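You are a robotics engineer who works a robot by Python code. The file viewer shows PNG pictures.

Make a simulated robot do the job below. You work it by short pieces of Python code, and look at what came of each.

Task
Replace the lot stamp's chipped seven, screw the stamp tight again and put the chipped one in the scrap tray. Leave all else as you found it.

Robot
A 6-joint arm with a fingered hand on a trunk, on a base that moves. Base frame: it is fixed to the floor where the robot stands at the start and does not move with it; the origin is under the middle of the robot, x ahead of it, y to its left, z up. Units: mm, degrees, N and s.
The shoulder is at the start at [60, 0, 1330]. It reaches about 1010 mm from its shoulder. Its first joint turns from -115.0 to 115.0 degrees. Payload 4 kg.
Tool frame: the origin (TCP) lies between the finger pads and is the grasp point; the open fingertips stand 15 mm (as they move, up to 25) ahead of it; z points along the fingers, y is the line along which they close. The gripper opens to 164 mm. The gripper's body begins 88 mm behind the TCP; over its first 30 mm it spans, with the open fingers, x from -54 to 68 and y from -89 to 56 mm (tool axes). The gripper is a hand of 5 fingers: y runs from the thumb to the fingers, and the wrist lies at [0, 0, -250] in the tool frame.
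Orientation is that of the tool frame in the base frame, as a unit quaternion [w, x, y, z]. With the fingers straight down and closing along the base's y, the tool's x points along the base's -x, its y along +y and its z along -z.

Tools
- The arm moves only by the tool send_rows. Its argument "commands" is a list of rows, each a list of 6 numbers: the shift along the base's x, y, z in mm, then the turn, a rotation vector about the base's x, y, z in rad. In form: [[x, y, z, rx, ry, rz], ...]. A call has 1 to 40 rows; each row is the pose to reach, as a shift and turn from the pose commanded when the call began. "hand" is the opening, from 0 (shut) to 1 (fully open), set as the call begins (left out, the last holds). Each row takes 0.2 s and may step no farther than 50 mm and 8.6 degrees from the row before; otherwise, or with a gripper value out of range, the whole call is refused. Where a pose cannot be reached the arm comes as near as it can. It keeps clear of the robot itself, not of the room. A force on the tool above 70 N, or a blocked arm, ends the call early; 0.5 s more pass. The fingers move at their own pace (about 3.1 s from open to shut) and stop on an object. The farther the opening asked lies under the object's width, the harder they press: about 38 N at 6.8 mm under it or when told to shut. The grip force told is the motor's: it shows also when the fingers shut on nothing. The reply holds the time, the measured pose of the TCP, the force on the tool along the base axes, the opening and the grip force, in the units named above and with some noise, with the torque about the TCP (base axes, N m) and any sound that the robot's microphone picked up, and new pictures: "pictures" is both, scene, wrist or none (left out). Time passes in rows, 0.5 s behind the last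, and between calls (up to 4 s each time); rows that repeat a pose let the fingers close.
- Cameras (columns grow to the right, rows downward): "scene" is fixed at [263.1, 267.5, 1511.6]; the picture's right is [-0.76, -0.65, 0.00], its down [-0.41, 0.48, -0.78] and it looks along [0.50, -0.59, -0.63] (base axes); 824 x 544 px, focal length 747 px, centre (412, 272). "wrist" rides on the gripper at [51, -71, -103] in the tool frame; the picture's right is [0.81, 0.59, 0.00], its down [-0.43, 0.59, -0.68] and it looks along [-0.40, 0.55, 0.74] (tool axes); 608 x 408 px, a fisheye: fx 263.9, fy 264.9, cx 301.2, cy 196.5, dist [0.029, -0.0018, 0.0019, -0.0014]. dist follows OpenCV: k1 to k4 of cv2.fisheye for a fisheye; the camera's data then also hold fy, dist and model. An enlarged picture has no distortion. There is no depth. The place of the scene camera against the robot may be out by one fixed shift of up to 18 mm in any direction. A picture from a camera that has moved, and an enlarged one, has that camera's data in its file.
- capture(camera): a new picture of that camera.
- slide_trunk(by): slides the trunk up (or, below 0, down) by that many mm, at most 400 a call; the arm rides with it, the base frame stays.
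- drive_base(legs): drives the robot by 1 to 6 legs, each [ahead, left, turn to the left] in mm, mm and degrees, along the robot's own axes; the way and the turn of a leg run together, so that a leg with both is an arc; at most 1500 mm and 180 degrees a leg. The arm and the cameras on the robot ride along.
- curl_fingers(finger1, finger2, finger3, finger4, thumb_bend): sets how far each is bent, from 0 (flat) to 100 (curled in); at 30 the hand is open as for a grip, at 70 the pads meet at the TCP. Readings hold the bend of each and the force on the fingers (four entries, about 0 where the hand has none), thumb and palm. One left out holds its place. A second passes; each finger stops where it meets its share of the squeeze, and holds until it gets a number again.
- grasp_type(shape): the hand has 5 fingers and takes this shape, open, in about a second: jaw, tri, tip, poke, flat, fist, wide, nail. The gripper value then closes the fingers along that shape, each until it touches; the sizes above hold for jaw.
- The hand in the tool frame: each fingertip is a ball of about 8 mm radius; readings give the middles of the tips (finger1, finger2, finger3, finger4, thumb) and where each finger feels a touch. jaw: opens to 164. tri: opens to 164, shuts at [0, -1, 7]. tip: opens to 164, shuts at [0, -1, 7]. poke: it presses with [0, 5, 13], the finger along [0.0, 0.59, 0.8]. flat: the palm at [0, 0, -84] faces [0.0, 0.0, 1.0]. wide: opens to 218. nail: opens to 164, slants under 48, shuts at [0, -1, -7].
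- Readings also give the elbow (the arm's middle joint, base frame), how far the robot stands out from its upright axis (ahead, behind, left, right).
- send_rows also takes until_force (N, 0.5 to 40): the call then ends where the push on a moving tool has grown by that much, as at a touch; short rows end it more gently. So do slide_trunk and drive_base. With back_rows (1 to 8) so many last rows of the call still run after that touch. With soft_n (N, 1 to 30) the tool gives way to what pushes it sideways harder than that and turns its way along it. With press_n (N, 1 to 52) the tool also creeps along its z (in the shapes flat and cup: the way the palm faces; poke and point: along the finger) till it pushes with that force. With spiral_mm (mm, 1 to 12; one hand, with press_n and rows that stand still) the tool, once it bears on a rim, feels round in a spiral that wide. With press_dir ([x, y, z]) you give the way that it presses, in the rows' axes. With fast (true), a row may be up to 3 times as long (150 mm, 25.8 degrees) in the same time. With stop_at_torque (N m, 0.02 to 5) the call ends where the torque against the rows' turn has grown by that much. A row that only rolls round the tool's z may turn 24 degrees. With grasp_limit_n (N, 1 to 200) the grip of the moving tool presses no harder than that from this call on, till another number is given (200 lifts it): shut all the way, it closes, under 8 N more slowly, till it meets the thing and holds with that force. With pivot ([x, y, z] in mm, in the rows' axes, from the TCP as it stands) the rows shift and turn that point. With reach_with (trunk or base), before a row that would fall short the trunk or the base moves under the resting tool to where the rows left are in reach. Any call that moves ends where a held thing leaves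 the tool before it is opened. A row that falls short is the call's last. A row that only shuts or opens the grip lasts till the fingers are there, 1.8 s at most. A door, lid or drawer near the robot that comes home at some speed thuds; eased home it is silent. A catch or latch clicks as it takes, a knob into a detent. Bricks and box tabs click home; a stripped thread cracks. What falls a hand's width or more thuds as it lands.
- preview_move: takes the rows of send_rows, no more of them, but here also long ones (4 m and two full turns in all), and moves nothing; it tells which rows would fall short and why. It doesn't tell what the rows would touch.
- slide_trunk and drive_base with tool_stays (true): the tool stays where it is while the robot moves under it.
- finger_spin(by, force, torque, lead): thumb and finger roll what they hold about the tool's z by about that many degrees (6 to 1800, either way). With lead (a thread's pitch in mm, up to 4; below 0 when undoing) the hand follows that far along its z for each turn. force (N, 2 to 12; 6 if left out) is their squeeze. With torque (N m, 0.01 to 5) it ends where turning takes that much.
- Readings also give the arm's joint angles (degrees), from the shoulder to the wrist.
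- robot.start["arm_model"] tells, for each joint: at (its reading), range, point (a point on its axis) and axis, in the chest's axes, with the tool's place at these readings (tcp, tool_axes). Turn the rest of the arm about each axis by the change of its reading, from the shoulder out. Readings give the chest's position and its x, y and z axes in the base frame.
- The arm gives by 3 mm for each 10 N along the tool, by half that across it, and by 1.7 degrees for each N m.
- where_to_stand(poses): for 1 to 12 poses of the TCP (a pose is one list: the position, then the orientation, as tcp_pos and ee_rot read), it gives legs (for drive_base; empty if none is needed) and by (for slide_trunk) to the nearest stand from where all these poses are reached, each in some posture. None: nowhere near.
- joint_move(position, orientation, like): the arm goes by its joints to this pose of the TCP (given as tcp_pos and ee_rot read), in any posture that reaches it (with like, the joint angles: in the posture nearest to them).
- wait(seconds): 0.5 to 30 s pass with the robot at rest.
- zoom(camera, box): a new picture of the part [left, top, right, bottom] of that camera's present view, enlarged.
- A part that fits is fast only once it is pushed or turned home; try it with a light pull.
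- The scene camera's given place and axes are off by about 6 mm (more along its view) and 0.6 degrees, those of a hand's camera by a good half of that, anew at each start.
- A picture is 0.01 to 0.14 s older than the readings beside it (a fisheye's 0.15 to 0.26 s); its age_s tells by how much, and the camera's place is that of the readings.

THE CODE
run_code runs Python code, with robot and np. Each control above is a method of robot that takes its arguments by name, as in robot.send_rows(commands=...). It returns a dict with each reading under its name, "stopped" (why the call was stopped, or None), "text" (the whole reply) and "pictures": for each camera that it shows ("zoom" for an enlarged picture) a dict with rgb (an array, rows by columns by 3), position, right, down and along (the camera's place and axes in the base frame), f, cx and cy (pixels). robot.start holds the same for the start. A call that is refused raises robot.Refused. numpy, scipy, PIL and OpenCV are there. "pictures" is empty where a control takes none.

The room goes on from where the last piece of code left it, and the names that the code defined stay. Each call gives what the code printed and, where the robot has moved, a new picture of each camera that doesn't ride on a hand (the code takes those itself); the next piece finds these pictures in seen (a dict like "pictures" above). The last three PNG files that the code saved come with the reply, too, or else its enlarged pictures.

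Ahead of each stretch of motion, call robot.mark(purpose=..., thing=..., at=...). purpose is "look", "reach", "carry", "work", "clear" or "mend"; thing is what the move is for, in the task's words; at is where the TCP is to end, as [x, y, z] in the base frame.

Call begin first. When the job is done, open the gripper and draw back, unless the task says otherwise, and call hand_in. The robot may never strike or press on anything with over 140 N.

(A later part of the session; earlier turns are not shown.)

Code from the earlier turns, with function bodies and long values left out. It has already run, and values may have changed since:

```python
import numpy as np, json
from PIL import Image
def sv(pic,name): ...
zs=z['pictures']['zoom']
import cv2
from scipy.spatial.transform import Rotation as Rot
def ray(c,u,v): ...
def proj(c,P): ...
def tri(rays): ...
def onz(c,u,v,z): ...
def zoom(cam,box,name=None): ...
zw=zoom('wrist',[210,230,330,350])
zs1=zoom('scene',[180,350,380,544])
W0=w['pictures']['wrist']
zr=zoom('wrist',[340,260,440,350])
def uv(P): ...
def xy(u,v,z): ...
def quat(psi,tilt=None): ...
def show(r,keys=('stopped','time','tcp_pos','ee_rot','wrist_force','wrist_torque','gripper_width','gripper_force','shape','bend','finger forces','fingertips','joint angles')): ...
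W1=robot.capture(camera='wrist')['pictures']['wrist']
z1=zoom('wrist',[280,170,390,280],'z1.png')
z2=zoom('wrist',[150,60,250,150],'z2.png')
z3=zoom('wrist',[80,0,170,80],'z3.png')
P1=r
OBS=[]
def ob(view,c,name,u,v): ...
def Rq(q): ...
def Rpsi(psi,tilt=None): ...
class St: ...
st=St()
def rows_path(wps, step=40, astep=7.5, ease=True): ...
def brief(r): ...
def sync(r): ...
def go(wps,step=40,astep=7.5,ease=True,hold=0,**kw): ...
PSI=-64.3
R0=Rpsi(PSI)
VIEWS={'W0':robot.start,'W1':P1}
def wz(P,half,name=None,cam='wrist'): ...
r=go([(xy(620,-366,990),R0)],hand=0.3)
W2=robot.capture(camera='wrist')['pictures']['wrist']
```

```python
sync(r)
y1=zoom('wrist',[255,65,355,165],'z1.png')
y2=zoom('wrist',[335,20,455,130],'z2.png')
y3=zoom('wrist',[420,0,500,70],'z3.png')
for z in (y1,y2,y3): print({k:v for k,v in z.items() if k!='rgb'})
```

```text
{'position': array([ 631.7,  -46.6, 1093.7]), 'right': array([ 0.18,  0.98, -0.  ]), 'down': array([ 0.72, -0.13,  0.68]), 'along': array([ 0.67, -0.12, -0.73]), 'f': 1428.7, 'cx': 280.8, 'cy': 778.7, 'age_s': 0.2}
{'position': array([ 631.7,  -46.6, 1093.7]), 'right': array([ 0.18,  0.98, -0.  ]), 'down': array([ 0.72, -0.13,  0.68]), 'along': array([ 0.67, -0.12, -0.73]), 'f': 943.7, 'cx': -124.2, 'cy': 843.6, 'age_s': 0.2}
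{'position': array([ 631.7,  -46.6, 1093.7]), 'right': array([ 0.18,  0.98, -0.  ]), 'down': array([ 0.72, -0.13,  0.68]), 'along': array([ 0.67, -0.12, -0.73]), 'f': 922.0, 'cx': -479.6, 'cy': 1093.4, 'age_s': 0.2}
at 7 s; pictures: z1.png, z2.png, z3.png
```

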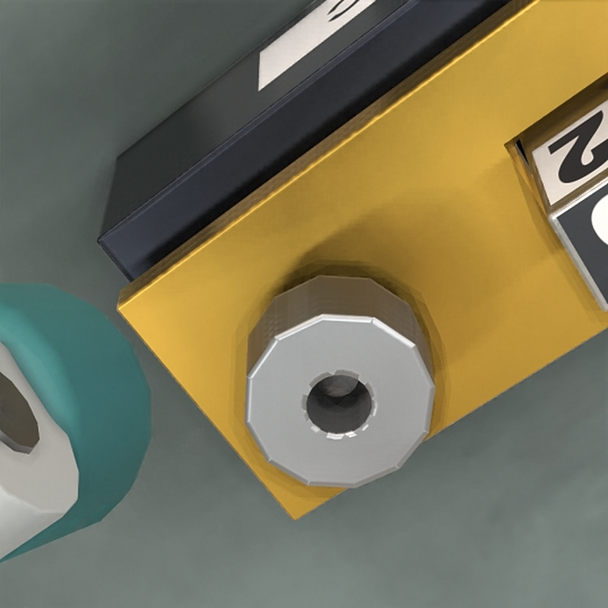

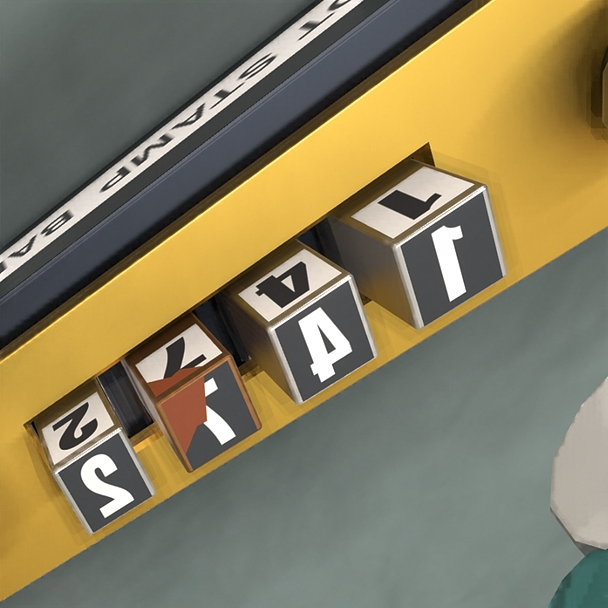

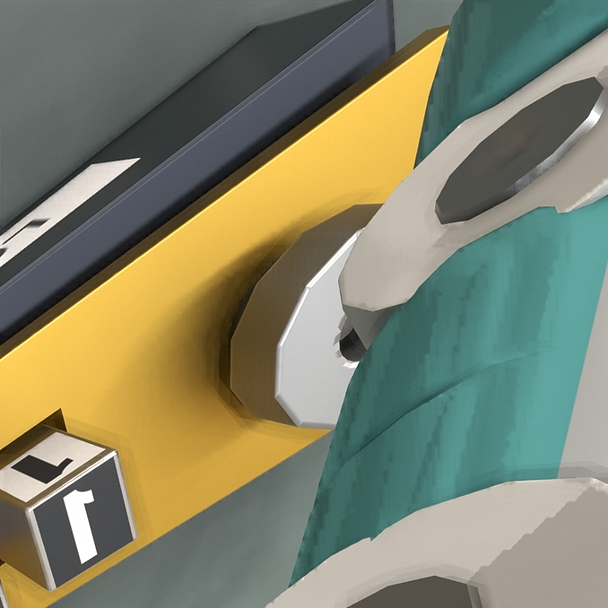

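```python
from scipy.optimize import least_squares
def obs(view,c,d):
    for n,(u,v) in d.items(): ob(view,c,n,u,v)
obs('W2',y1,dict(nutA=(341,404),ptFR=(118,308),ptBR=(295,520),btFR=(98,240),bbFR=(118,157),slFR=(504,144),lbR=(259,52),ltR=(258,91)))
obs('W2',y2,dict(t1FL=(486,184),t1FR=(394,245),t1BR=(418,329),t1BL=(506,274),t2FL=(121,427),t2FR=(53,470),t2BR=(92,534),t2BL=(155,494),slFL=(429,143),t1=(451,258),t4=(323,341),t2=(105,481)))
obs('W2',y3,dict(ltL=(140,158),lbL=(89,162)))
obs('S',zs,dict(t1BR=(257,380),t1FR=(320,392),t1FL=(295,442),t1BL=(232,428),t2BR=(368,176),t2FR=(426,184),t2FL=(404,227),t2BL=(346,216),slFR=(448,251),slFL=(314,518),btFR=(611,126),ltR=(577,241),lbR=(582,290)))
obs('S',zs1,dict(btFL=(341,519),ltL=(381,457),lbL=(386,489)))
obs('W0',zw,dict(ptBR=(146,216),lbR=(247,119),ltR=(244,149)))
obs('W1',z3,dict(btFR=(293,160),ptBR=(196,296),lbR=(453,272),ltR=(421,273)))
obs('W1',z2,dict(btFL=(466,361),slFL=(215,239),lbL=(404,228),ltL=(386,252)))
def corr(c,x):
    # x: 3 shift (camera axes, mm), 3 rot (camera axes, deg)
    M=np.array([c['right'],c['down'],c['along']],float).T
    M2=M@Rot.from_rotvec(np.radians(x[3:6])).as_matrix()
    d=dict(c); d['position']=np.array(c['position'],float)+M@x[:3]; d['right'],d['down'],d['along']=M2.T
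    return d
CAL={'w':np.zeros(6),'s':np.zeros(6)}
def BA(verbose=True,flat=()):
    names=sorted(n for n in set(o[2] for o in OBS) if len(set(o[0] for o in OBS if o[2]==n))>1)
    O=[o for o in OBS if o[2] in names]; views=sorted(set(o[0] for o in O if o[0][0]=='W'))
    P0=np.array([tri([ray(o[1],o[3],o[4]) for o in O if o[2]==n])[0] for n in names])
    nv=len(views)
    def f(x):
        P=x[12+6*nv:].reshape(-1,3); res=[]
        for o in O:
            xx=x[6:12] if o[0][0]=='S' else x[:6]+x[12+6*views.index(o[0]):][:6]
            res+=list((proj(corr(o[1],xx),P[names.index(o[2])])-[o[3],o[4]])/1.5)
        res+=list(x[:3]/3)+list(x[3:6]/0.4)+list(x[6:9]/10)+list(x[9:12]/0.6)
        res+=list((x[12:12+6*nv].reshape(-1,6)/np.array([.3,.3,.3,.06,.06,.06])).ravel())
        for g in flat:
            zz=np.array([P[names.index(n),2] for n in g if n in names]); res+=list((zz-zz.mean())/0.2)
        return np.array(res)
    s=least_squares(f,np.concatenate([CAL['w'],CAL['s'],np.zeros(6*nv),P0.ravel()]),loss='soft_l1')
    x=s.x; CAL['w']=x[:6]; CAL['s']=x[6:12]; P=x[12+6*nv:].reshape(-1,3)
    cov=np.linalg.inv(s.jac.T@s.jac); sd=np.sqrt(np.diag(cov))
    res=f(x)[:2*len(O)].reshape(-1,2)*1.5
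    print('wrist',x[:6],'sd',sd[:6]); print('scene',x[6:12],'sd',sd[6:12]); print('rms',np.sqrt((res**2).mean()))
    for o,e in zip(O,res):
        if np.linalg.norm(e)>4: print('  out',o[0],o[2],e)
    if verbose:
        for i,n in enumerate(names): print(n,uv(P[i]),sd[12+6*nv+3*i:][:3])
    return dict(zip(names,P))
FLAT=[('ptFR','ptBR','ptFL','ptBL','slFR','slFL'),('t1FL','t1FR','t1BR','t1BL','t2FL','t2FR','t2BR','t2BL','t1','t2','t4'),('nutA','nutB'),('btFR','btFL'),('ltL','ltR'),('lbL','lbR')]
PT=BA(flat=FLAT)
```

```text
wrist [1.54 0.84 0.53 0.12 0.12 0.09] sd [0.73 2.15 2.3  0.11 0.12 0.13]
scene [-8.29  8.04 -5.32  0.19 -0.17  0.55] sd [4.71 4.77 3.11 0.27 0.29 0.28]
rms 0.8674976424242681
bbFR [ 602.09 -385.47  854.21] [0.72 0.63 3.24]
btFL [ 602.34 -197.34  887.68] [0.87 0.74 3.26]
btFR [ 602.21 -385.53  887.65] [0.8  0.64 3.26]
lbL [ 601.84 -226.74  860.61] [0.75 0.67 3.2 ]
lbR [ 601.61 -356.23  860.57] [0.71 0.59 3.2 ]
ltL [ 602.06 -226.81  878.72] [0.75 0.67 3.2 ]
ltR [ 601.58 -356.14  878.66] [0.75 0.59 3.19]
nutA [ 630.02 -363.22  919.52] [0.91 0.64 3.23]
nutB [ 630.29 -219.78  919.52] [0.94 0.73 3.23]
ptBL [ 651.92 -197.02  899.14] [0.95 0.78 3.19]
ptBR [ 651.62 -385.95  899.11] [0.9  0.66 3.18]
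ptFL [ 608.69 -197.26  899.12] [0.86 0.74 3.18]
ptFR [ 608.4  -385.84  899.16] [0.78 0.63 3.18]
r5 [677.63  95.29 914.32] [1.57 3.86 3.95]
r9 [637.61  95.59 914.96] [1.41 3.44 3.84]
slFL [ 621.46 -252.93  899.22] [0.79 0.63 3.18]
slFR [ 621.23 -330.11  899.09] [0.79 0.61 3.18]
t1 [ 630.37 -261.54  923.1 ] [0.89 0.68 3.16]
t1BL [ 637.49 -255.07  923.07] [0.86 0.67 3.16]
t1BR [ 637.6  -268.38  923.02] [0.86 0.67 3.16]
t1FL [ 623.04 -254.89  923.09] [0.83 0.66 3.16]
t1FR [ 623.03 -268.26  923.1 ] [0.82 0.64 3.16]
t2 [ 630.   -321.44  923.2 ] [0.87 0.64 3.16]
t2BL [ 637.31 -315.09  923.14] [0.88 0.64 3.16]
t2BR [ 637.37 -327.84  923.09] [0.9  0.64 3.16]
t2FL [ 622.96 -314.85  923.17] [0.85 0.62 3.16]
t2FR [ 622.76 -328.08  923.14] [0.89 0.63 3.16]
t4 [ 630.08 -281.75  923.15] [0.85 0.64 3.16]
at 7 s; pictures: none, as the robot has not moved
```

```python
def cw(c): return corr(c,CAL['w'])
def cs(c): return corr(c,CAL['s'])
def tips_world(r):
    return np.array(r['tcp_pos'])+Rq(r['ee_rot']).apply(np.array(r['fingertips']))
def draw(c,cc,pts=(),balls=(),lines=(),name='o.png',rad=8):
    im=np.ascontiguousarray(np.asarray(c['rgb']).astype(np.uint8)).copy()
    for P in pts:
        q=proj(cc,P); cv2.drawMarker(im,(int(round(q[0])),int(round(q[1]))),(255,0,0),cv2.MARKER_CROSS,10,1)
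    for P in balls:
        d=P-cc['position']; d/=np.linalg.norm(d); a=np.cross(d,[0.3,0.2,1]); a/=np.linalg.norm(a); b=np.cross(d,a)
        q=np.array([proj(cc,P+rad*(np.cos(t)*a+np.sin(t)*b)) for t in np.linspace(0,2*np.pi,40)])
        cv2.polylines(im,[np.round(q*16).astype(np.int32)],True,(255,0,255),1,cv2.LINE_AA,4)
    for L in lines:
        q=np.array([proj(cc,P) for P in L]); cv2.polylines(im,[np.round(q*16).astype(np.int32)],False,(0,255,0),1,cv2.LINE_AA,4)
    Image.fromarray(im).save(name)
a=zoom('wrist',[215,90,415,290]); T=tips_world(st.r)
draw(a,cw(a),balls=T,name='z1.png')
b=zoom('scene',[200,290,380,430]); draw(b,cs(b),balls=T,name='z2.png')
```

```text
at 7 s; pictures: z1.png, z2.png
```

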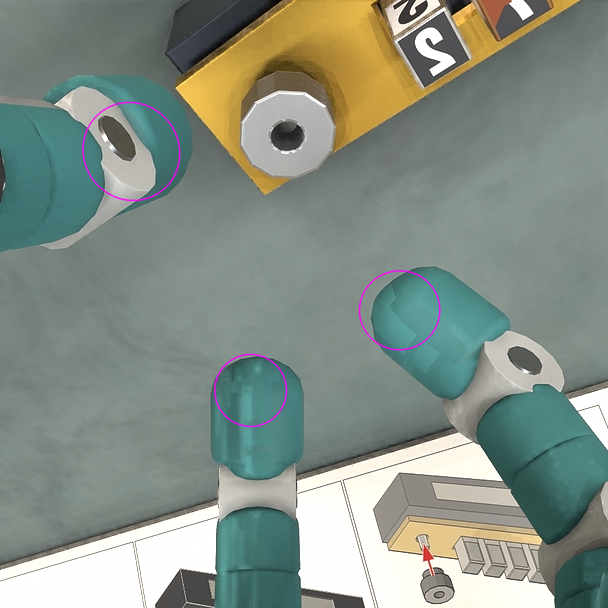

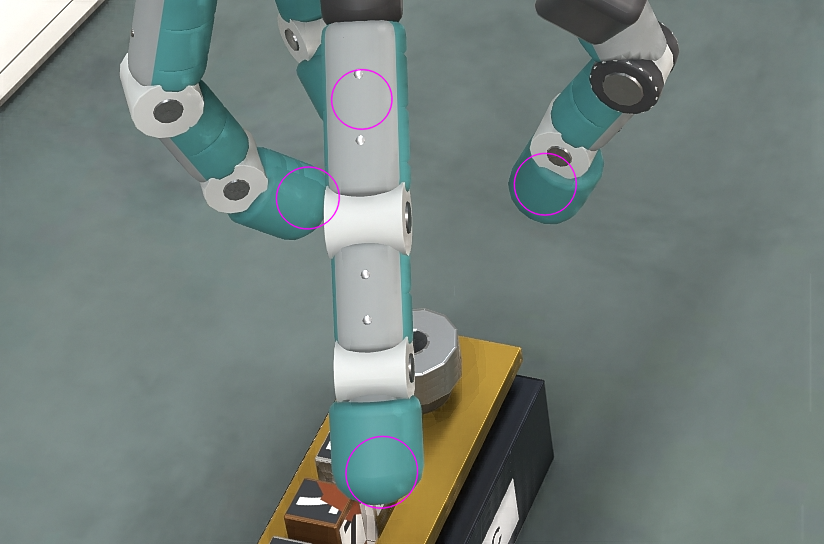

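```python
PSI=-64.4; R0=Rpsi(PSI)
r=go([(xy(630,-363.2,950),R0),(xy(630,-363.2,921),R0)],step=25,hand=0.26)
sync(r); VIEWS['W3']=r
W3=robot.capture(camera='wrist')['pictures']['wrist']; sv(W3,'w.png')
a=zoom('wrist',[235,120,385,270]); T=tips_world(st.r)
draw(a,cw(a),pts=[PT[k] for k in PT],balls=T,name='z1.png')
b=zoom('scene',[220,330,360,440]); draw(b,cs(b),balls=T,name='z2.png')
```

```text
t 7.9 stop None | uv [ 628.38 -362.68  920.8 ] psi -64.42 tilt [0.29 0.18] F [-0.64  0.97 -1.1 ] T [-0.02, -0.03, -0.02] w 41.7 gf 0.2 ff [0.1, 0.0, 0.0, 0.1, 0.0, 0.0]
   tips [[111.9, -37.0, -10.8], [16.4, 23.3, 6.8], [-16.8, 23.6, 7.5], [-111.9, -37.2, -11.7], [-0.1, -29.1, 6.9]]
    ["joints allow a turn about the tool's z of: [220.0, -120.0]"]
at 8 s; pictures: scene, w.png, z1.png, z2.png
```

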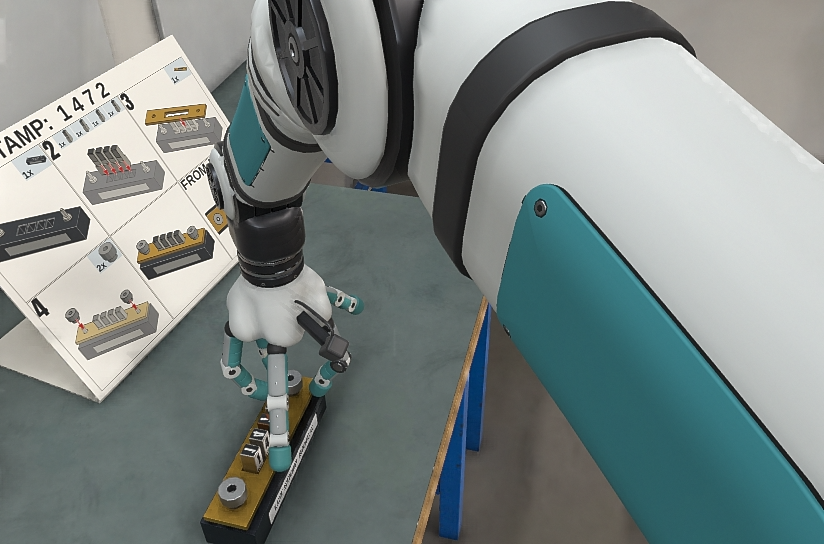

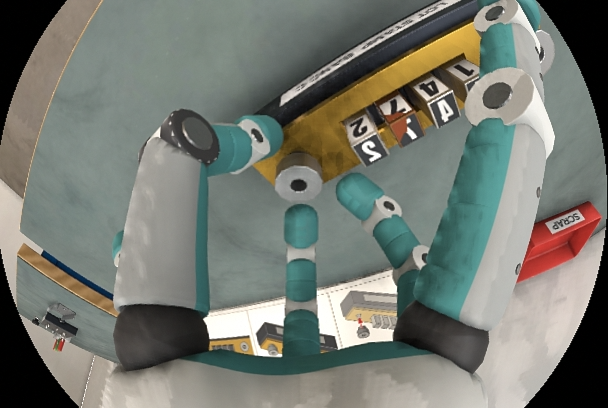

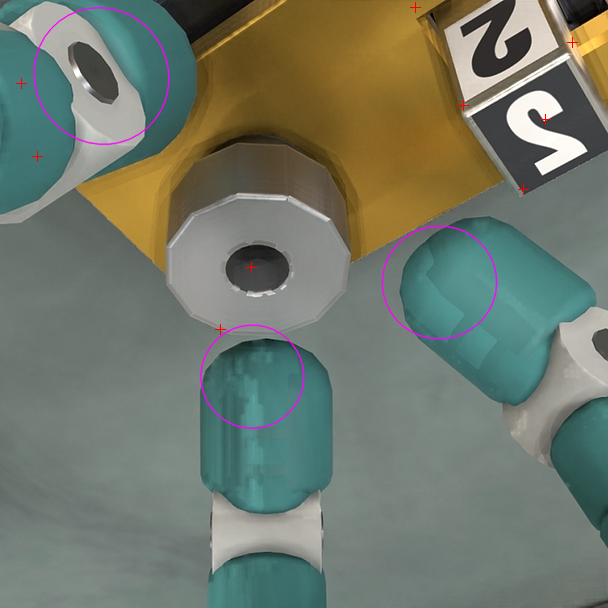

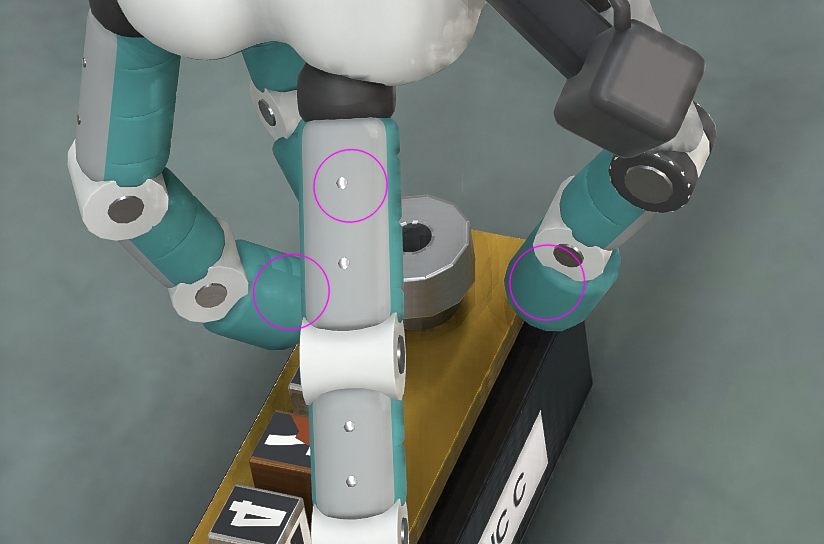

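```python
c=robot.capture(camera='wrist'); print(c['text'][:400]); 
a2=zoom('wrist',[235,120,385,270]); print(a['position'],a2['position'],np.abs(a['rgb'].astype(int)-a2['rgb'].astype(int)).mean())
sv(a2,'z1.png')
a3=zoom('wrist',[330,40,490,190],'z2.png')
a4=zoom('wrist',[220,200,380,360],'z3.png')
```

```text
taken
[ 639.   -38.6 1022.5] [ 639.   -38.6 1022.5] 6.187195218721145
at 8 s; pictures: z1.png, z2.png, z3.png
```

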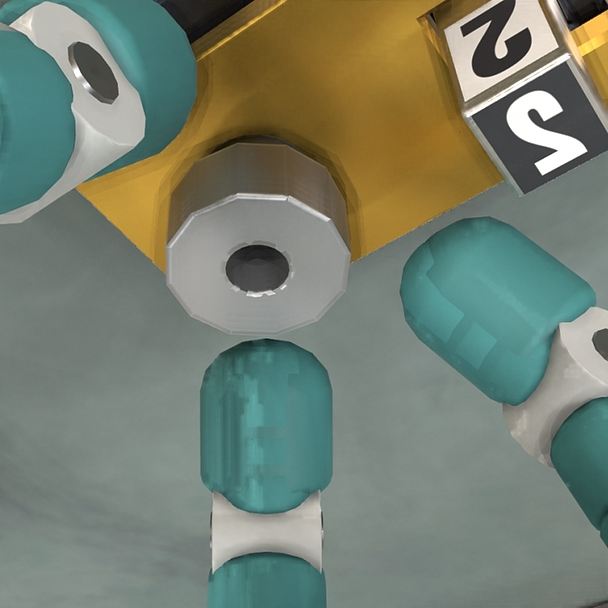

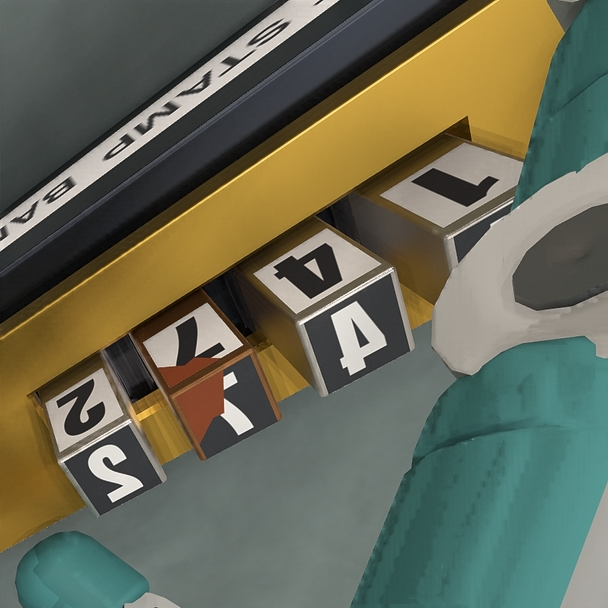

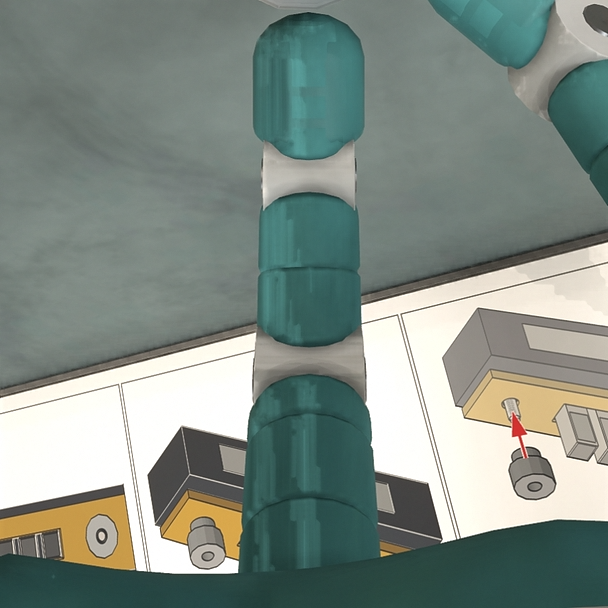

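```python
obs('W3',a2,dict(nutA=(258,265),t2FR=(465,108),t2FL=(570,50),t2BR=(521,197),slFR=(417,19)))
obs('W3',a3,dict(t2FL=(134,419),t2BL=(166,480),t1FR=(447,236),slFL=(467,116),t4=(356,334),t2=(114,472),t4FL=(395,267),t4FR=(297,321),t4BR=(323,397),t4BL=(415,348)))
obs('W2',y2,dict(t4FL=(351,273),t4FR=(267,328),t4BR=(299,404),t4BL=(376,357)))
def to_tool(c,r):
    R=Rq(r['ee_rot']).inv(); d={k:c[k] for k in c if k!='rgb'}
    d['position']=R.apply(np.array(c['position'])-np.array(r['tcp_pos']))
    for k in ('right','down','along'): d[k]=R.apply(c[k])
    return d
for k,c in (('W0',W0),('W1',W1),('W2',W2),('W3',W3)):
    t=to_tool(c,VIEWS[k]); print(k,t['position'],np.round(t['right']*100,2),np.round(t['along']*100,2))
CT=to_tool(a4,VIEWS['W3']); 
ts=[to_tool(c,VIEWS[k]) for k,c in (('W0',W0),('W1',W1),('W2',W2),('W3',W3))]
for k in ('position','right','down','along'): CT[k]=np.mean([t[k] for t in ts],0)
n3=np.array([np.cos(np.radians(36)),np.sin(np.radians(36)),0])
F3=[(308.5,100,155),(309.5,260,160),(310,560,125)]
SIG={'W1':[1.5,1.5,1.5,.2,.2,.2]}
EXTRA=[]
def BA(verbose=True,flat=()):
    names=sorted(n for n in set(o[2] for o in OBS) if len(set(o[0] for o in OBS if o[2]==n))>1)
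    O=[o for o in OBS if o[2] in names]; views=sorted(set(o[0] for o in O if o[0][0]=='W'))
    P0=np.array([tri([ray(o[1],o[3],o[4]) for o in O if o[2]==n])[0] for n in names])
    nv=len(views); sg=np.array([SIG.get(v,[.5,.5,.5,.1,.1,.1]) for v in views])
    def f(x):
        P=x[12+6*nv:].reshape(-1,3); res=[]
        for o in O:
            xx=x[6:12] if o[0][0]=='S' else x[:6]+x[12+6*views.index(o[0]):][:6]
            res+=list((proj(corr(o[1],xx),P[names.index(o[2])])-[o[3],o[4]])/1.5)
        res+=list(x[:3]/3)+list(x[3:6]/0.4)+list(x[6:9]/10)+list(x[9:12]/0.6)
        res+=list((x[12:12+6*nv].reshape(-1,6)/sg).ravel())
        for g in flat:
            zz=np.array([P[names.index(n),2] for n in g if n in names]); res+=list((zz-zz.mean())/0.2)
        for u,v,d in F3:
            o_,d_=ray(corr(CT,x[:6]),u,v); res.append((o_+d*d_)@n3/0.3)
        for e in EXTRA: res+=list(e(x,dict(zip(names,P))))
        return np.array(res)
    s=least_squares(f,np.concatenate([CAL['w'],CAL['s'],np.zeros(6*nv),P0.ravel()]))
    x=s.x; CAL['w']=x[:6]; CAL['s']=x[6:12]; P=x[12+6*nv:].reshape(-1,3)
    cov=np.linalg.inv(s.jac.T@s.jac); sd=np.sqrt(np.diag(cov))
    res=f(x)[:2*len(O)].reshape(-1,2)*1.5
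    print('wrist',x[:6],'sd',sd[:6]); print('scene',x[6:12],'sd',sd[6:12]); print('rms',np.sqrt((res**2).mean()))
    for i,v in enumerate(views): print(' ',v,x[12+6*i:][:6])
    for o,e in zip(O,res):
        if np.linalg.norm(e)>4: print('  out',o[0],o[2],e)
    for i,n in enumerate(names):
        if verbose is True or n in verbose: print(n,uv(P[i]),sd[12+6*nv+3*i:][:3])
    return dict(zip(names,P))
PT=BA(verbose=['nutA','nutB','t1','t2','t4','ptFR','ptBR','ptFL','btFR','bbFR','r5','r9'],flat=FLAT)
```

```text
W0 [  49.21  -70.81 -103.36] [81.   58.65  0.04] [-39.92  55.07  73.3 ]
W1 [  50.59  -71.64 -102.97] [80.9  58.79 -0.14] [-39.85  55.03  73.37]
W2 [  51.12  -71.51 -102.29] [80.91 58.76 -0.31] [-39.58  54.9   73.62]
W3 [  50.97  -68.93 -101.89] [80.81 58.91 -0.12] [-39.7   54.61  73.77]
wrist [0.36 0.58 0.15 0.18 0.14 0.16] sd [0.46 2.15 2.29 0.13 0.16 0.18]
scene [-10.01   9.64  -7.22   0.28  -0.03   0.59] sd [4.4  4.05 3.35 0.23 0.27 0.28]
rms 0.9331598583239559
  W0 [-0.01 -0.19 -0.06  0.05  0.01 -0.02]
  W1 [0.46 0.16 0.75 0.03 0.   0.05]
  W2 [ 0.37  0.17  1.52 -0.09 -0.02  0.09]
  W3 [-0.31  0.02 -1.54  0.04  0.04 -0.07]
bbFR [ 602.69 -386.77  851.98] [1.2  0.59 3.11]
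btFR [ 602.87 -386.94  885.33] [1.22 0.57 3.1 ]
nutA [ 630.97 -364.58  916.93] [1.28 0.48 3.03]
nutB [ 631.64 -220.29  916.97] [1.49 0.83 3.03]
ptBR [ 652.61 -387.44  896.84] [1.31 0.56 3.02]
ptFL [ 609.74 -197.56  896.84] [1.5  0.93 3.02]
ptFR [ 609.12 -387.29  896.9 ] [1.19 0.53 3.02]
r5 [679.76  96.72 911.65] [2.56 4.57 4.11]
r9 [639.43  96.94 912.48] [2.39 4.12 3.99]
t1 [ 631.57 -262.09  920.96] [1.41 0.67 3.  ]
t2 [ 631.12 -322.56  921.13] [1.33 0.51 3.  ]
t4 [ 631.11 -282.55  921.  ] [1.38 0.61 3.  ]
at 8 s; pictures: none, as the robot has not moved
```

```python
r=robot.wait(seconds=0.5); brief(r); sync(r); VIEWS['W4']=r
b2=zoom('wrist',[235,120,385,270],'z1.png'); b3=zoom('wrist',[330,40,490,190],'z2.png')
print(b2['position'],a2['position'], to_tool(b2,r)['position'], b2['along']*100, a2['along']*100)
def track(c0,c1,pts,win=31):
    g0=cv2.cvtColor(np.asarray(c0['rgb']).astype(np.uint8),cv2.COLOR_RGB2GRAY); g1=cv2.cvtColor(np.asarray(c1['rgb']).astype(np.uint8),cv2.COLOR_RGB2GRAY)
    p=np.array(pts,np.float32).reshape(-1,1,2); q,s,e=cv2.calcOpticalFlowPyrLK(g0,g1,p,None,winSize=(win,win),maxLevel=3)
    return q.reshape(-1,2)
for c0,c1 in ((a2,b2),(a3,b3)):
    O=[o for o in OBS if o[0]=='W3' and o[1]['cx']==c0['cx']]
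    q=track(c0,c1,[(o[3],o[4]) for o in O])
    for o,qq in zip(O,q): print(o[2],qq-[o[3],o[4]]); ob('W4',c1,o[2],float(qq[0]),float(qq[1]))
```

```text
t 8.4 stop None | uv [ 628.29 -362.64  921.1 ] psi -64.42 tilt [0.29 0.18] F [-0.58 -0.05 -0.7 ] T [-0.02, -0.05, -0.02] w 42.0 gf 0.0 ff [0.0, 0.0, 0.0, 0.0, 0.1, 0.0]
   tips [[111.9, -37.0, -10.8], [16.4, 23.3, 6.8], [-16.8, 23.6, 7.5], [-111.9, -37.2, -11.7], [-0.1, -29.1, 6.9]]
    ['mean force: [-0.08, 0.07, -0.06]']
[ 638.9  -38.6 1022.8] [ 639.   -38.6 1022.5] [  50.97  -68.93 -101.89] [ 66.67 -11.88 -73.58] [ 66.63 -11.86 -73.62]
nutA [-4.48  1.42]
t2FR [-4.2   1.58]
t2FL [-3.04  1.07]
t2BR [-3.41  2.13]
slFR [-3.56  0.04]
t2FL [-1.94  0.64]
t2BL [-2.03  1.11]
t1FR [ 1.94 -1.22]
slFL [ 2.06 -2.24]
t4 [0.6  0.04]
t2 [-2.2   1.33]
t4FL [ 1.38 -1.07]
t4FR [-0.32 -0.1 ]
t4BR [0.12 0.35]
t4BL [ 1.05 -0.06]
at 8 s; pictures: scene, z1.png, z2.png
```

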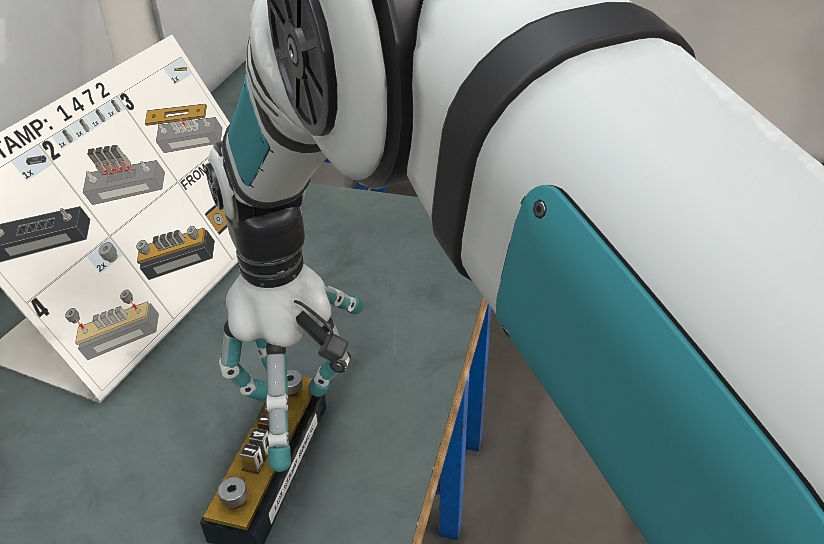

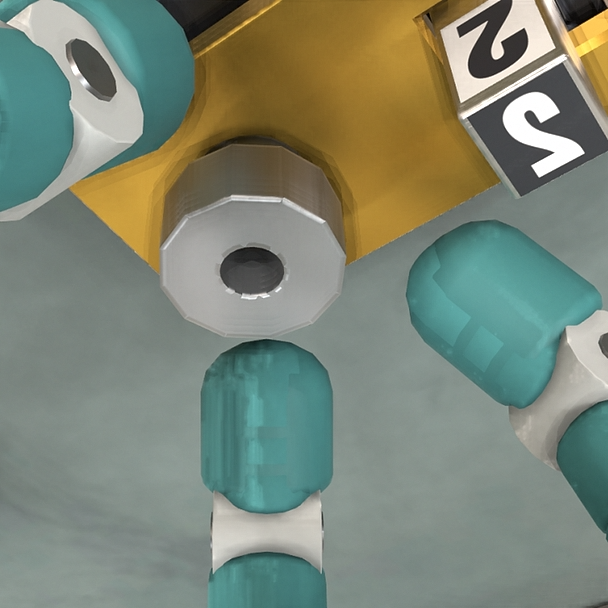

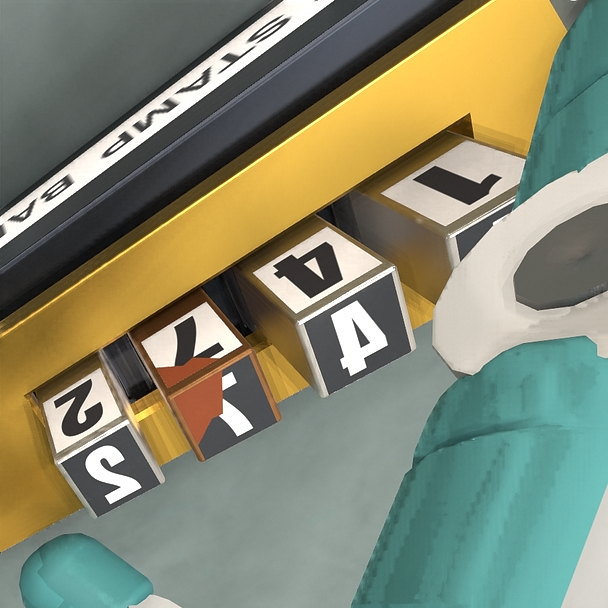

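```python
MC=np.array([[0.81,0.5865,0],[-0.431,0.5953,-0.6781],[-0.3977,0.5492,0.7349]]).T
MCr=Rot.from_matrix(MC); PC=np.array([51.2,-70.7,-103.])
def tool_from_cam(c):
    R=Rot.from_matrix(np.array([c['right'],c['down'],c['along']]).T)*MCr.inv()
    return np.array(c['position'])-R.apply(PC),R
def pose(pr=True):
    c=robot.capture(camera='wrist')['pictures']['wrist']; p,R=tool_from_cam(c)
    if pr:
        yv=R.apply([0,1,0]); print('   cam-pose uv',uv(p),'psi %.2f'%(np.degrees(np.arctan2(yv[1],yv[0]))-90),'tilt',np.degrees(uv(R.apply([0,0,1]))[:2]))
    return p,R
for c in (W0,W1,W2,W3,b2):
    p,R=tool_from_cam(c); print(p,uv(p),np.degrees(uv(R.apply([0,0,1]))[:2]))
CT['position']=PC.copy(); CT['right'],CT['down'],CT['along']=MCr.as_matrix().T
SIG.update(W0=[.1,.1,.1,.02,.02,.02],W4=[.1,.1,.1,.02,.02,.02],W3=[1,1,1,.1,.1,.1],W2=[1,1,1,.2,.2,.2],W1=[1,1,1,.1,.1,.1])
PT=BA(verbose=['nutA','nutB','t1','t2','t4','ptFR','ptBR','ptFL','btFR','bbFR','r5','r9'],flat=FLAT)
def sync(r):
    st.r=r; st.p,st.R=pose()
sync(r)
T=st.p+st.R.apply(np.array(r['fingertips']))
draw(b2,cw(b2),pts=[PT[k] for k in PT],balls=T,name='z1.png')
```

```text
[ 375.1 -321.2 1088.1] [ 198.7  -452.09 1088.1 ] [0. 0.]
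[ 527.49   60.3  1088.13] [ 501.46 -174.41 1088.13] [-0.14  0.05]
[717.56 -62.6  990.74] [ 619.43 -367.58  990.74] [-0.05 -0.11]
[724.77 -53.81 919.34] [ 629.74 -362.79  919.34] [0.15 0.38]
[724.72 -53.83 919.69] [ 629.68 -362.79  919.69] [0.17 0.36]
wrist [-0.32  0.45  0.1   0.24  0.14  0.18] sd [0.33 2.07 2.22 0.07 0.11 0.13]
scene [-8.99  8.32 -5.55  0.21 -0.06  0.69] sd [4.21 4.02 2.99 0.23 0.25 0.26]
rms 0.9077071751461143
  W0 [ 0.   -0.01  0.    0.   -0.   -0.  ]
  W1 [ 0.28 -0.4   0.48 -0.02  0.    0.07]
  W2 [ 0.18  0.47  2.25 -0.13 -0.06  0.15]
  W3 [-0.66  0.6  -1.39  0.01  0.01 -0.01]
  W4 [ 0.01  0.   -0.01 -0.    0.   -0.  ]
bbFR [ 602.37 -387.58  852.23] [0.92 0.42 3.05]
btFR [ 602.5  -387.71  885.65] [0.97 0.42 3.05]
nutA [ 630.5  -365.5   917.06] [1.01 0.29 2.97]
nutB [ 631.45 -221.52  917.12] [1.14 0.59 2.98]
ptBR [ 652.1  -388.28  897.11] [1.03 0.38 2.96]
ptFL [ 609.58 -198.79  897.11] [1.13 0.67 2.96]
ptFR [ 608.75 -388.09  897.17] [0.93 0.36 2.96]
r5 [679.52  94.82 911.99] [1.96 3.64 3.78]
r9 [639.31  95.13 912.78] [1.81 3.24 3.68]
t1 [ 631.32 -263.33  921.18] [1.08 0.46 2.94]
t2 [ 630.84 -323.68  921.38] [1.02 0.31 2.94]
t4 [ 630.83 -283.7   921.24] [1.05 0.4  2.94]
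   cam-pose uv [ 629.68 -362.79  919.69] psi -64.62 tilt [0.17 0.36]
at 8 s; pictures: z1.png
```

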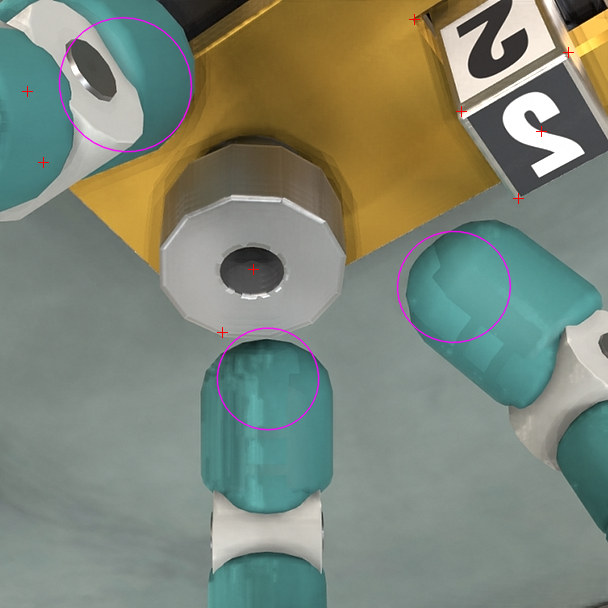

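```python
def go(wps,step=40,astep=7.5,ease=True,hold=0,**kw):
    rows,p,R=rows_path(wps,step,astep,ease)
    rows+= [rows[-1]]*hold
    r=robot.send_rows(commands=rows,**kw)
    brief(r); sync(r); return r
r=go([(xy(630.5,-365.4,918.7),R0)],hold=3,hand=0.0,grasp_limit_n=6)
print(r['text'])
b2=zoom('wrist',[235,120,385,270]); T=st.p+st.R.apply(np.array(r['fingertips']))
draw(b2,cw(b2),pts=[PT[k] for k in PT],balls=T,name='z1.png')
```

```text
t 9.7 stop None | uv [ 630.15 -364.53  920.7 ] psi -64.01 tilt [-0.06  0.1 ] F [ 1.89 -0.91  0.2 ] T [0.02, 0.03, 0.01] w 18.7 gf 4.4 ff [0.0, 1.6, 2.1, 0.1, 1.8, 0.0]
   tips [[111.9, -37.0, -10.8], [10.4, 16.4, 6.5], [-11.6, 16.7, 7.6], [-111.9, -37.2, -11.7], [0.0, -17.3, 6.4]]
    ['mean force: [0.5, -0.35, 0.44]', 'touch: [-, [8.1, 9.8, 7.4], [-9.1, 10.4, 8.2], -, [-2.0, -12.4, 7.6]]', "joints allow a turn about the tool's z of: [220.0, -120.0]"]
   cam-pose uv [ 631.26 -365.43  919.52] psi -64.22 tilt [-0.16 -0.03]
time: 9.7
tcp_pos: [725.9, -55.2, 920.7]
ee_rot: [-0.001, 0.53, 0.848, 0.0]
wrist_force: [2.1, 0.0, 0.2]
mean force: [0.5, -0.35, 0.44]
wrist_torque: [0.02, 0.03, 0.01]
gripper_width: 18.7
gripper_force: 4.4
shape: tip
bend: [0.0, 64.0, 63.0, 0.0, 66.0]
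finger forces: [0.0, 1.6, 2.1, 0.1, 1.8, 0.0]
fingertips: [[111.9, -37.0, -10.8], [10.4, 16.4, 6.5], [-11.6, 16.7, 7.6], [-111.9, -37.2, -11.7], [0.0, -17.3, 6.4]]
touch: [-, [8.1, 9.8, 7.4], [-9.1, 10.4, 8.2], -, [-2.0, -12.4, 7.6]]
joint angles: [49.1, 70.6, 0.0, 60.8, -0.1, 48.6, -49.5]
elbow: [421.1, 80.5, 1408.9]
joints allow a turn about the tool's z of: [220.0, -120.0]
trunk travel left (down, up): [-858.0, 132.0]
robot x, y, heading: [47.5, 189.5, 25.6]
stands out: [564.0, 333.0, 308.0, 637.0]
chest position: [53.4, 188.8, 1329.4]
chest axes: [[0.9027, 0.4303, -0.0015], [-0.4303, 0.9027, 0.0011], [0.0018, -0.0004, 1.0]]
at 10 s; pictures: scene, z1.png
```

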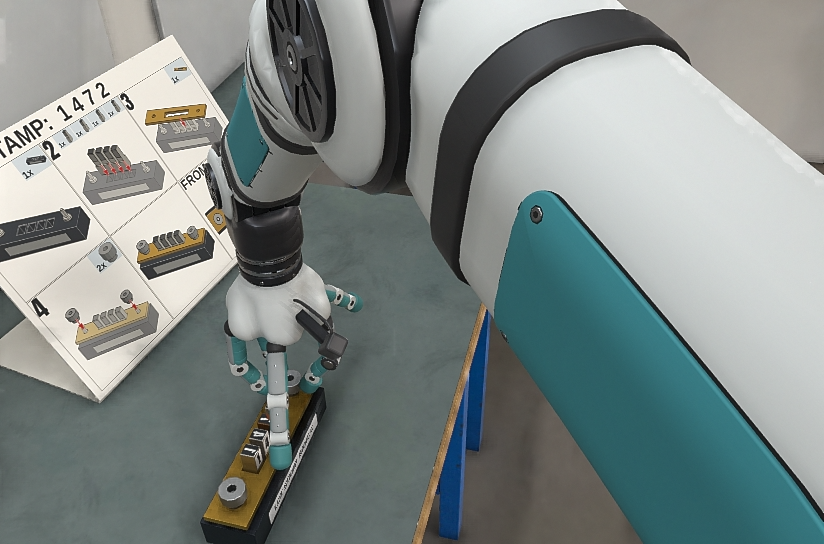

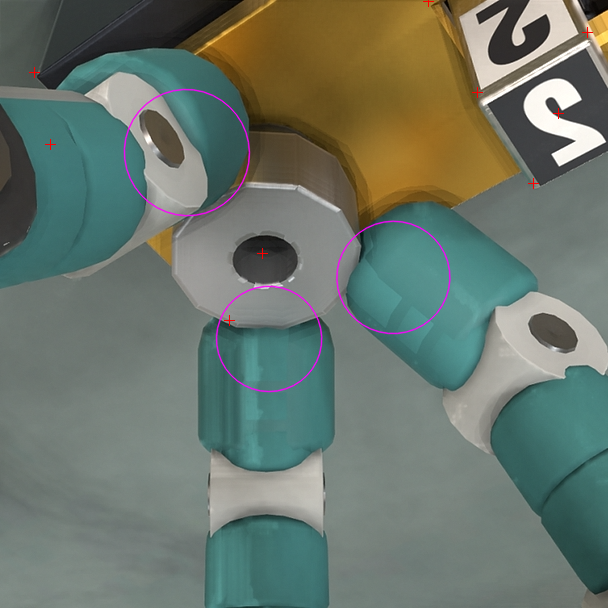

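```python
g0=b2; p_g0=st.p.copy()
sA0=zoom('scene',[220,330,360,440])
robot.mark(purpose='work',thing='right nut of the stamp',at=[float(a) for a in xy(630.5,-365.4,929)])
r=robot.finger_spin(by=-360,force=8,lead=-1.25); print(r['text']); sync(r)
b2=zoom('wrist',[235,120,385,270]); T=st.p+st.R.apply(np.array(r['fingertips']))
draw(b2,cw(b2),pts=[PT[k] for k in PT],name='z1.png')
b=zoom('scene',[220,330,360,440]); draw(b,cs(b),pts=[PT[k] for k in PT],name='z2.png')
```

```text
time: 69.5
tcp_pos: [726.2, -57.4, 922.8]
ee_rot: [0.001, 0.998, 0.069, 0.01]
wrist_force: [-0.3, 0.5, 0.2]
mean force: [0.3, 0.32, -0.05]
wrist_torque: [0.02, 0.0, 0.04]
gripper_width: 27.9
gripper_force: 0.0
shape: tip
bend: [0.0, 63.0, 63.0, 5.0, 63.0]
finger forces: [0.0, 0.1, 0.0, 0.0, 0.1, 0.0]
fingertips: [[113.0, -37.3, -11.1], [13.8, 19.3, 7.1], [-12.9, 17.2, 7.2], [-108.9, -36.9, -8.0], [-0.4, -21.4, 6.7]]
joint angles: [49.4, 69.7, 0.0, 62.3, 0.7, 46.8, 57.7]
elbow: [418.8, 76.7, 1417.4]
trunk travel left (down, up): [-858.0, 132.0]
robot x, y, heading: [47.5, 189.5, 25.6]
stands out: [633.0, 333.0, 308.0, 578.0]
chest position: [53.4, 188.7, 1329.4]
chest axes: [[0.9027, 0.4303, -0.0015], [-0.4303, 0.9027, 0.0012], [0.0019, -0.0005, 1.0]]
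fingers rolled: -360.0
strokes: 8
   cam-pose uv [ 630.56 -365.93  922.59] psi -172.23 tilt [ 1.16 -0.44]
at 70 s; pictures: scene, z1.png, z2.png
```

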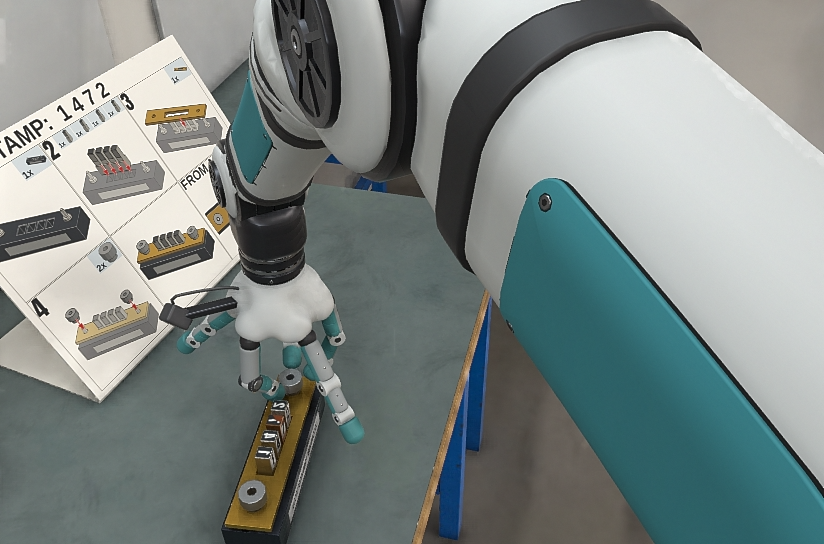

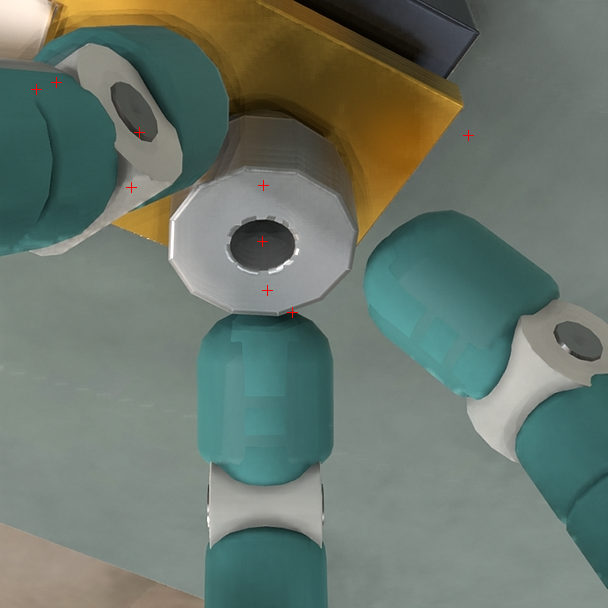

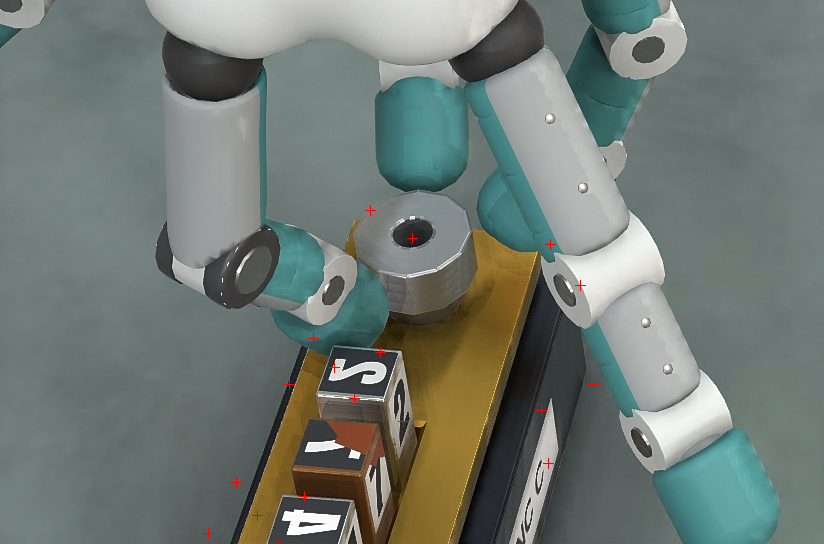

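```python
def tool_cam(c):
    d={k:c[k] for k in c if k!='rgb'}; d['position']=PC.copy(); d['right'],d['down'],d['along']=MCr.as_matrix().T
    return corr(d,CAL['w'])
def onplane(c,u,v,n,off):
    o,d=ray(c,u,v); return o+d*(off-o@n)/(d@n)
ct=tool_cam(b2)
s36,c36=np.sin(np.radians(36)),np.cos(np.radians(36))
for off in (8.5,9.5,10.5):
    P=onplane(ct,578,340,np.array([c36,-s36,0]),off); print('f2 dip',P,P@np.array([s36,c36,0]))
    P=onplane(ct,135,110,np.array([1,0,0]),off+1); print('thumb dip',P)
ctg=tool_cam(g0)
print('grip: ',onplane(ctg,551,332,np.array([c36,-s36,0]),9.5),onplane(ctg,551,332,np.array([c36,-s36,0]),9.5)@np.array([s36,c36,0]),onplane(ctg,162,137,np.array([1,0,0]),10.5))
s1=zoom('scene',[190,350,390,544],'z1.png')
s2=zoom('scene',[240,345,340,415],'z2.png')
W5=robot.capture(camera='wrist')['pictures']['wrist']; sv(W5,'w.png')
```

```text
f2 dip [30.08 26.94 -9.57] 39.47701900881128
thumb dip [  9.5  -35.18 -16.24]
f2 dip [ 30.36  25.62 -10.84] 38.57479699692904
thumb dip [ 10.5  -36.04 -18.35]
f2 dip [ 30.64  24.31 -12.1 ] 37.67257498504682
thumb dip [ 11.5  -36.9  -20.46]
grip:  [ 28.13  22.56 -10.58] 34.78336836105782 [ 10.5  -32.05 -18.05]
at 70 s; pictures: z1.png, z2.png, w.png
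```

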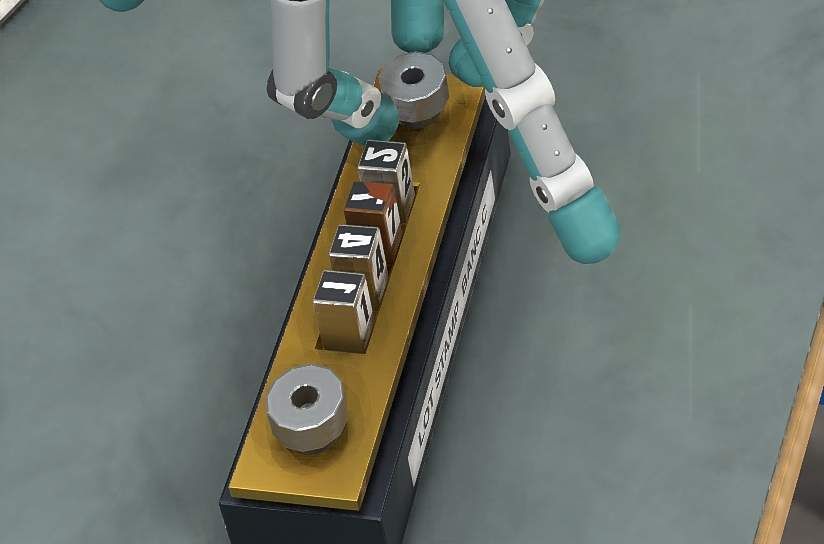

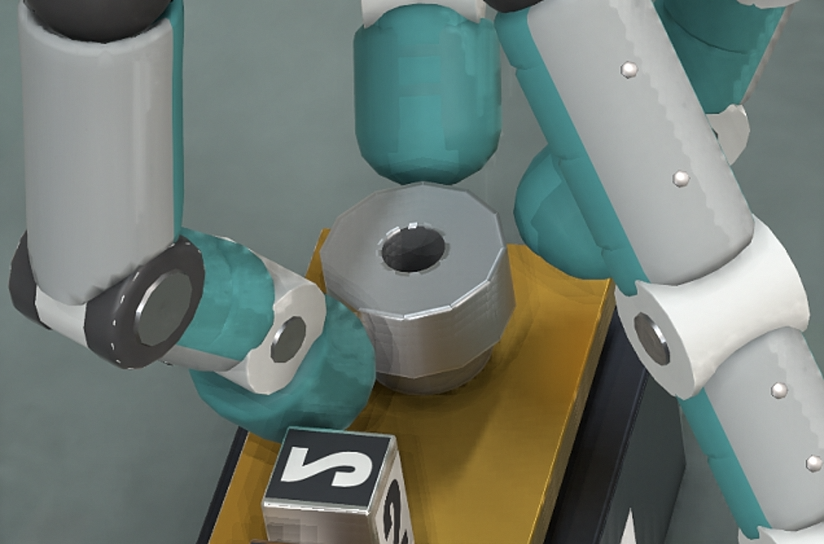

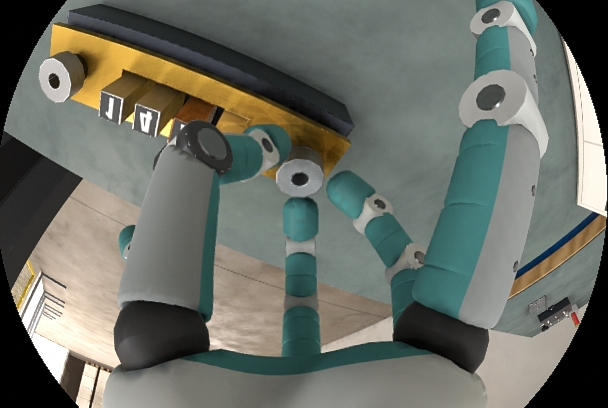

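```python
C0=(PT['nutA']+PT['nutB'])/2; C0[2]=0
dv=PT['nutB']-PT['nutA']; YAW0=np.degrees(np.arctan2(dv[1],dv[0]))-90
def Rz(a): return Rot.from_euler('z',a,degrees=True)
MOD={k:Rz(-YAW0).apply(PT[k]-C0) for k in PT if k[0]!='r'}
print(C0,YAW0); 
for k in MOD: print(k,MOD[k],end='; ')
def stamp_fit(ob_list,x0=None):
    def f(x):
        return np.concatenate([proj(c,Rz(x[2]).apply(MOD[n])+[x[0],x[1],0])-[u,v] for c,n,u,v in ob_list])
    s=least_squares(f,x0 if x0 is not None else [C0[0],C0[1],YAW0]); print('\nfit',s.x,'uv',uv([s.x[0],s.x[1],0]),'res',np.round(s.fun,1)); return s.x
def S2W(sp,p): return Rz(sp[2]).apply(np.array(p,float))+[sp[0],sp[1],0]
def z_on_axis(c,u,v,P):
    o,d=ray(c,u,v); t=((np.array(P)-o)[:2]@d[:2])/(d[:2]@d[:2]); Q=o+t*d; return Q[2],np.linalg.norm((Q-P)[:2])
c1,c2=cs(s1),cs(s2)
SP=stamp_fit([(c1,'nutB',304,396),(c1,'ptFL',358,505),(c1,'ptBL',230,490),(c1,'t1FL',355,305),(c1,'t1BL',314,299),(c1,'t1FR',368,276),(c1,'t1BR',324,271),(c2,'t2BR',288,428),(c2,'t2FR',397,435),(c2,'t2FL',381,513),(c2,'t2BL',262,503),(c2,'ptFR',613,279)])
A=S2W(SP,MOD['nutA']); print(uv(A),z_on_axis(c2,413,246,A), 'before',z_on_axis(cs(zs),457,80,PT['nutA']))
draw(s2,c2,pts=[S2W(SP,MOD[k]) for k in MOD],name='z1.png')
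y1=zoom('wrist',[255,75,375,205],'z2.png')
```

```text
[695.84   9.15   0.  ] 25.32203285747336
bbFR [-27.98 -94.26 852.23]; btFL [-28.42  94.45 885.68]; btFR [-27.85 -94.39 885.65]; lbL [-28.73  65.02 858.53]; lbR [-28.52 -64.97 858.48]; ltL [-28.56  64.87 876.86]; ltR [-28.61 -64.84 876.79]; nutA [  0.   -71.99 917.06]; nutB [ -0.    71.99 917.12]; ptBL [ 21.32  94.97 897.14]; ptBR [ 21.75 -94.63 897.11]; ptFL [-22.02  94.58 897.11]; ptFR [-21.61 -94.73 897.17]; slFL [ -8.9   38.73 897.23]; slFR [ -8.85 -38.86 897.09]; t1 [  0.15  30.18 921.18]; t1BL [  7.16  36.65 921.18]; t1BR [  7.3  23.3 921.1]; t1FL [ -7.37  36.78 921.2 ]; t1FR [ -7.23  23.31 921.21]; t2 [  0.06 -30.17 921.38]; t2BL [  7.2  -23.63 921.26]; t2BR [  7.48 -36.74 921.2 ]; t2FL [ -7.36 -23.32 921.29]; t2FR [ -7.74 -36.48 921.21]; t4 [ -0.21   9.8  921.24]; t4BL [  7.26  16.43 921.48]; t4BR [  7.23   3.04 921.43]; t4FL [ -7.75  16.32 922.27]; t4FR [ -7.69   3.04 921.57]; 
fit [686.38   5.08  33.03] uv [ 620.68 -293.08    0.  ] res [  0.1   4.3   0.4  -2.8  -0.2  -0.6  -1.9   2.7  -2.    4.4  -4.8  -0.1
  -1.4   1.2   1.9   2.8   3.7   7.1  -8.3   4.3   3.5   2.9   3.3 -23.7]
[ 629.87 -364.49  917.06] (np.float64(920.3443921198912), np.float64(0.20931401144741368)) before (np.float64(917.6805085574788), np.float64(0.09850539321671711))
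at 70 s; pictures: z1.png, z2.png
```

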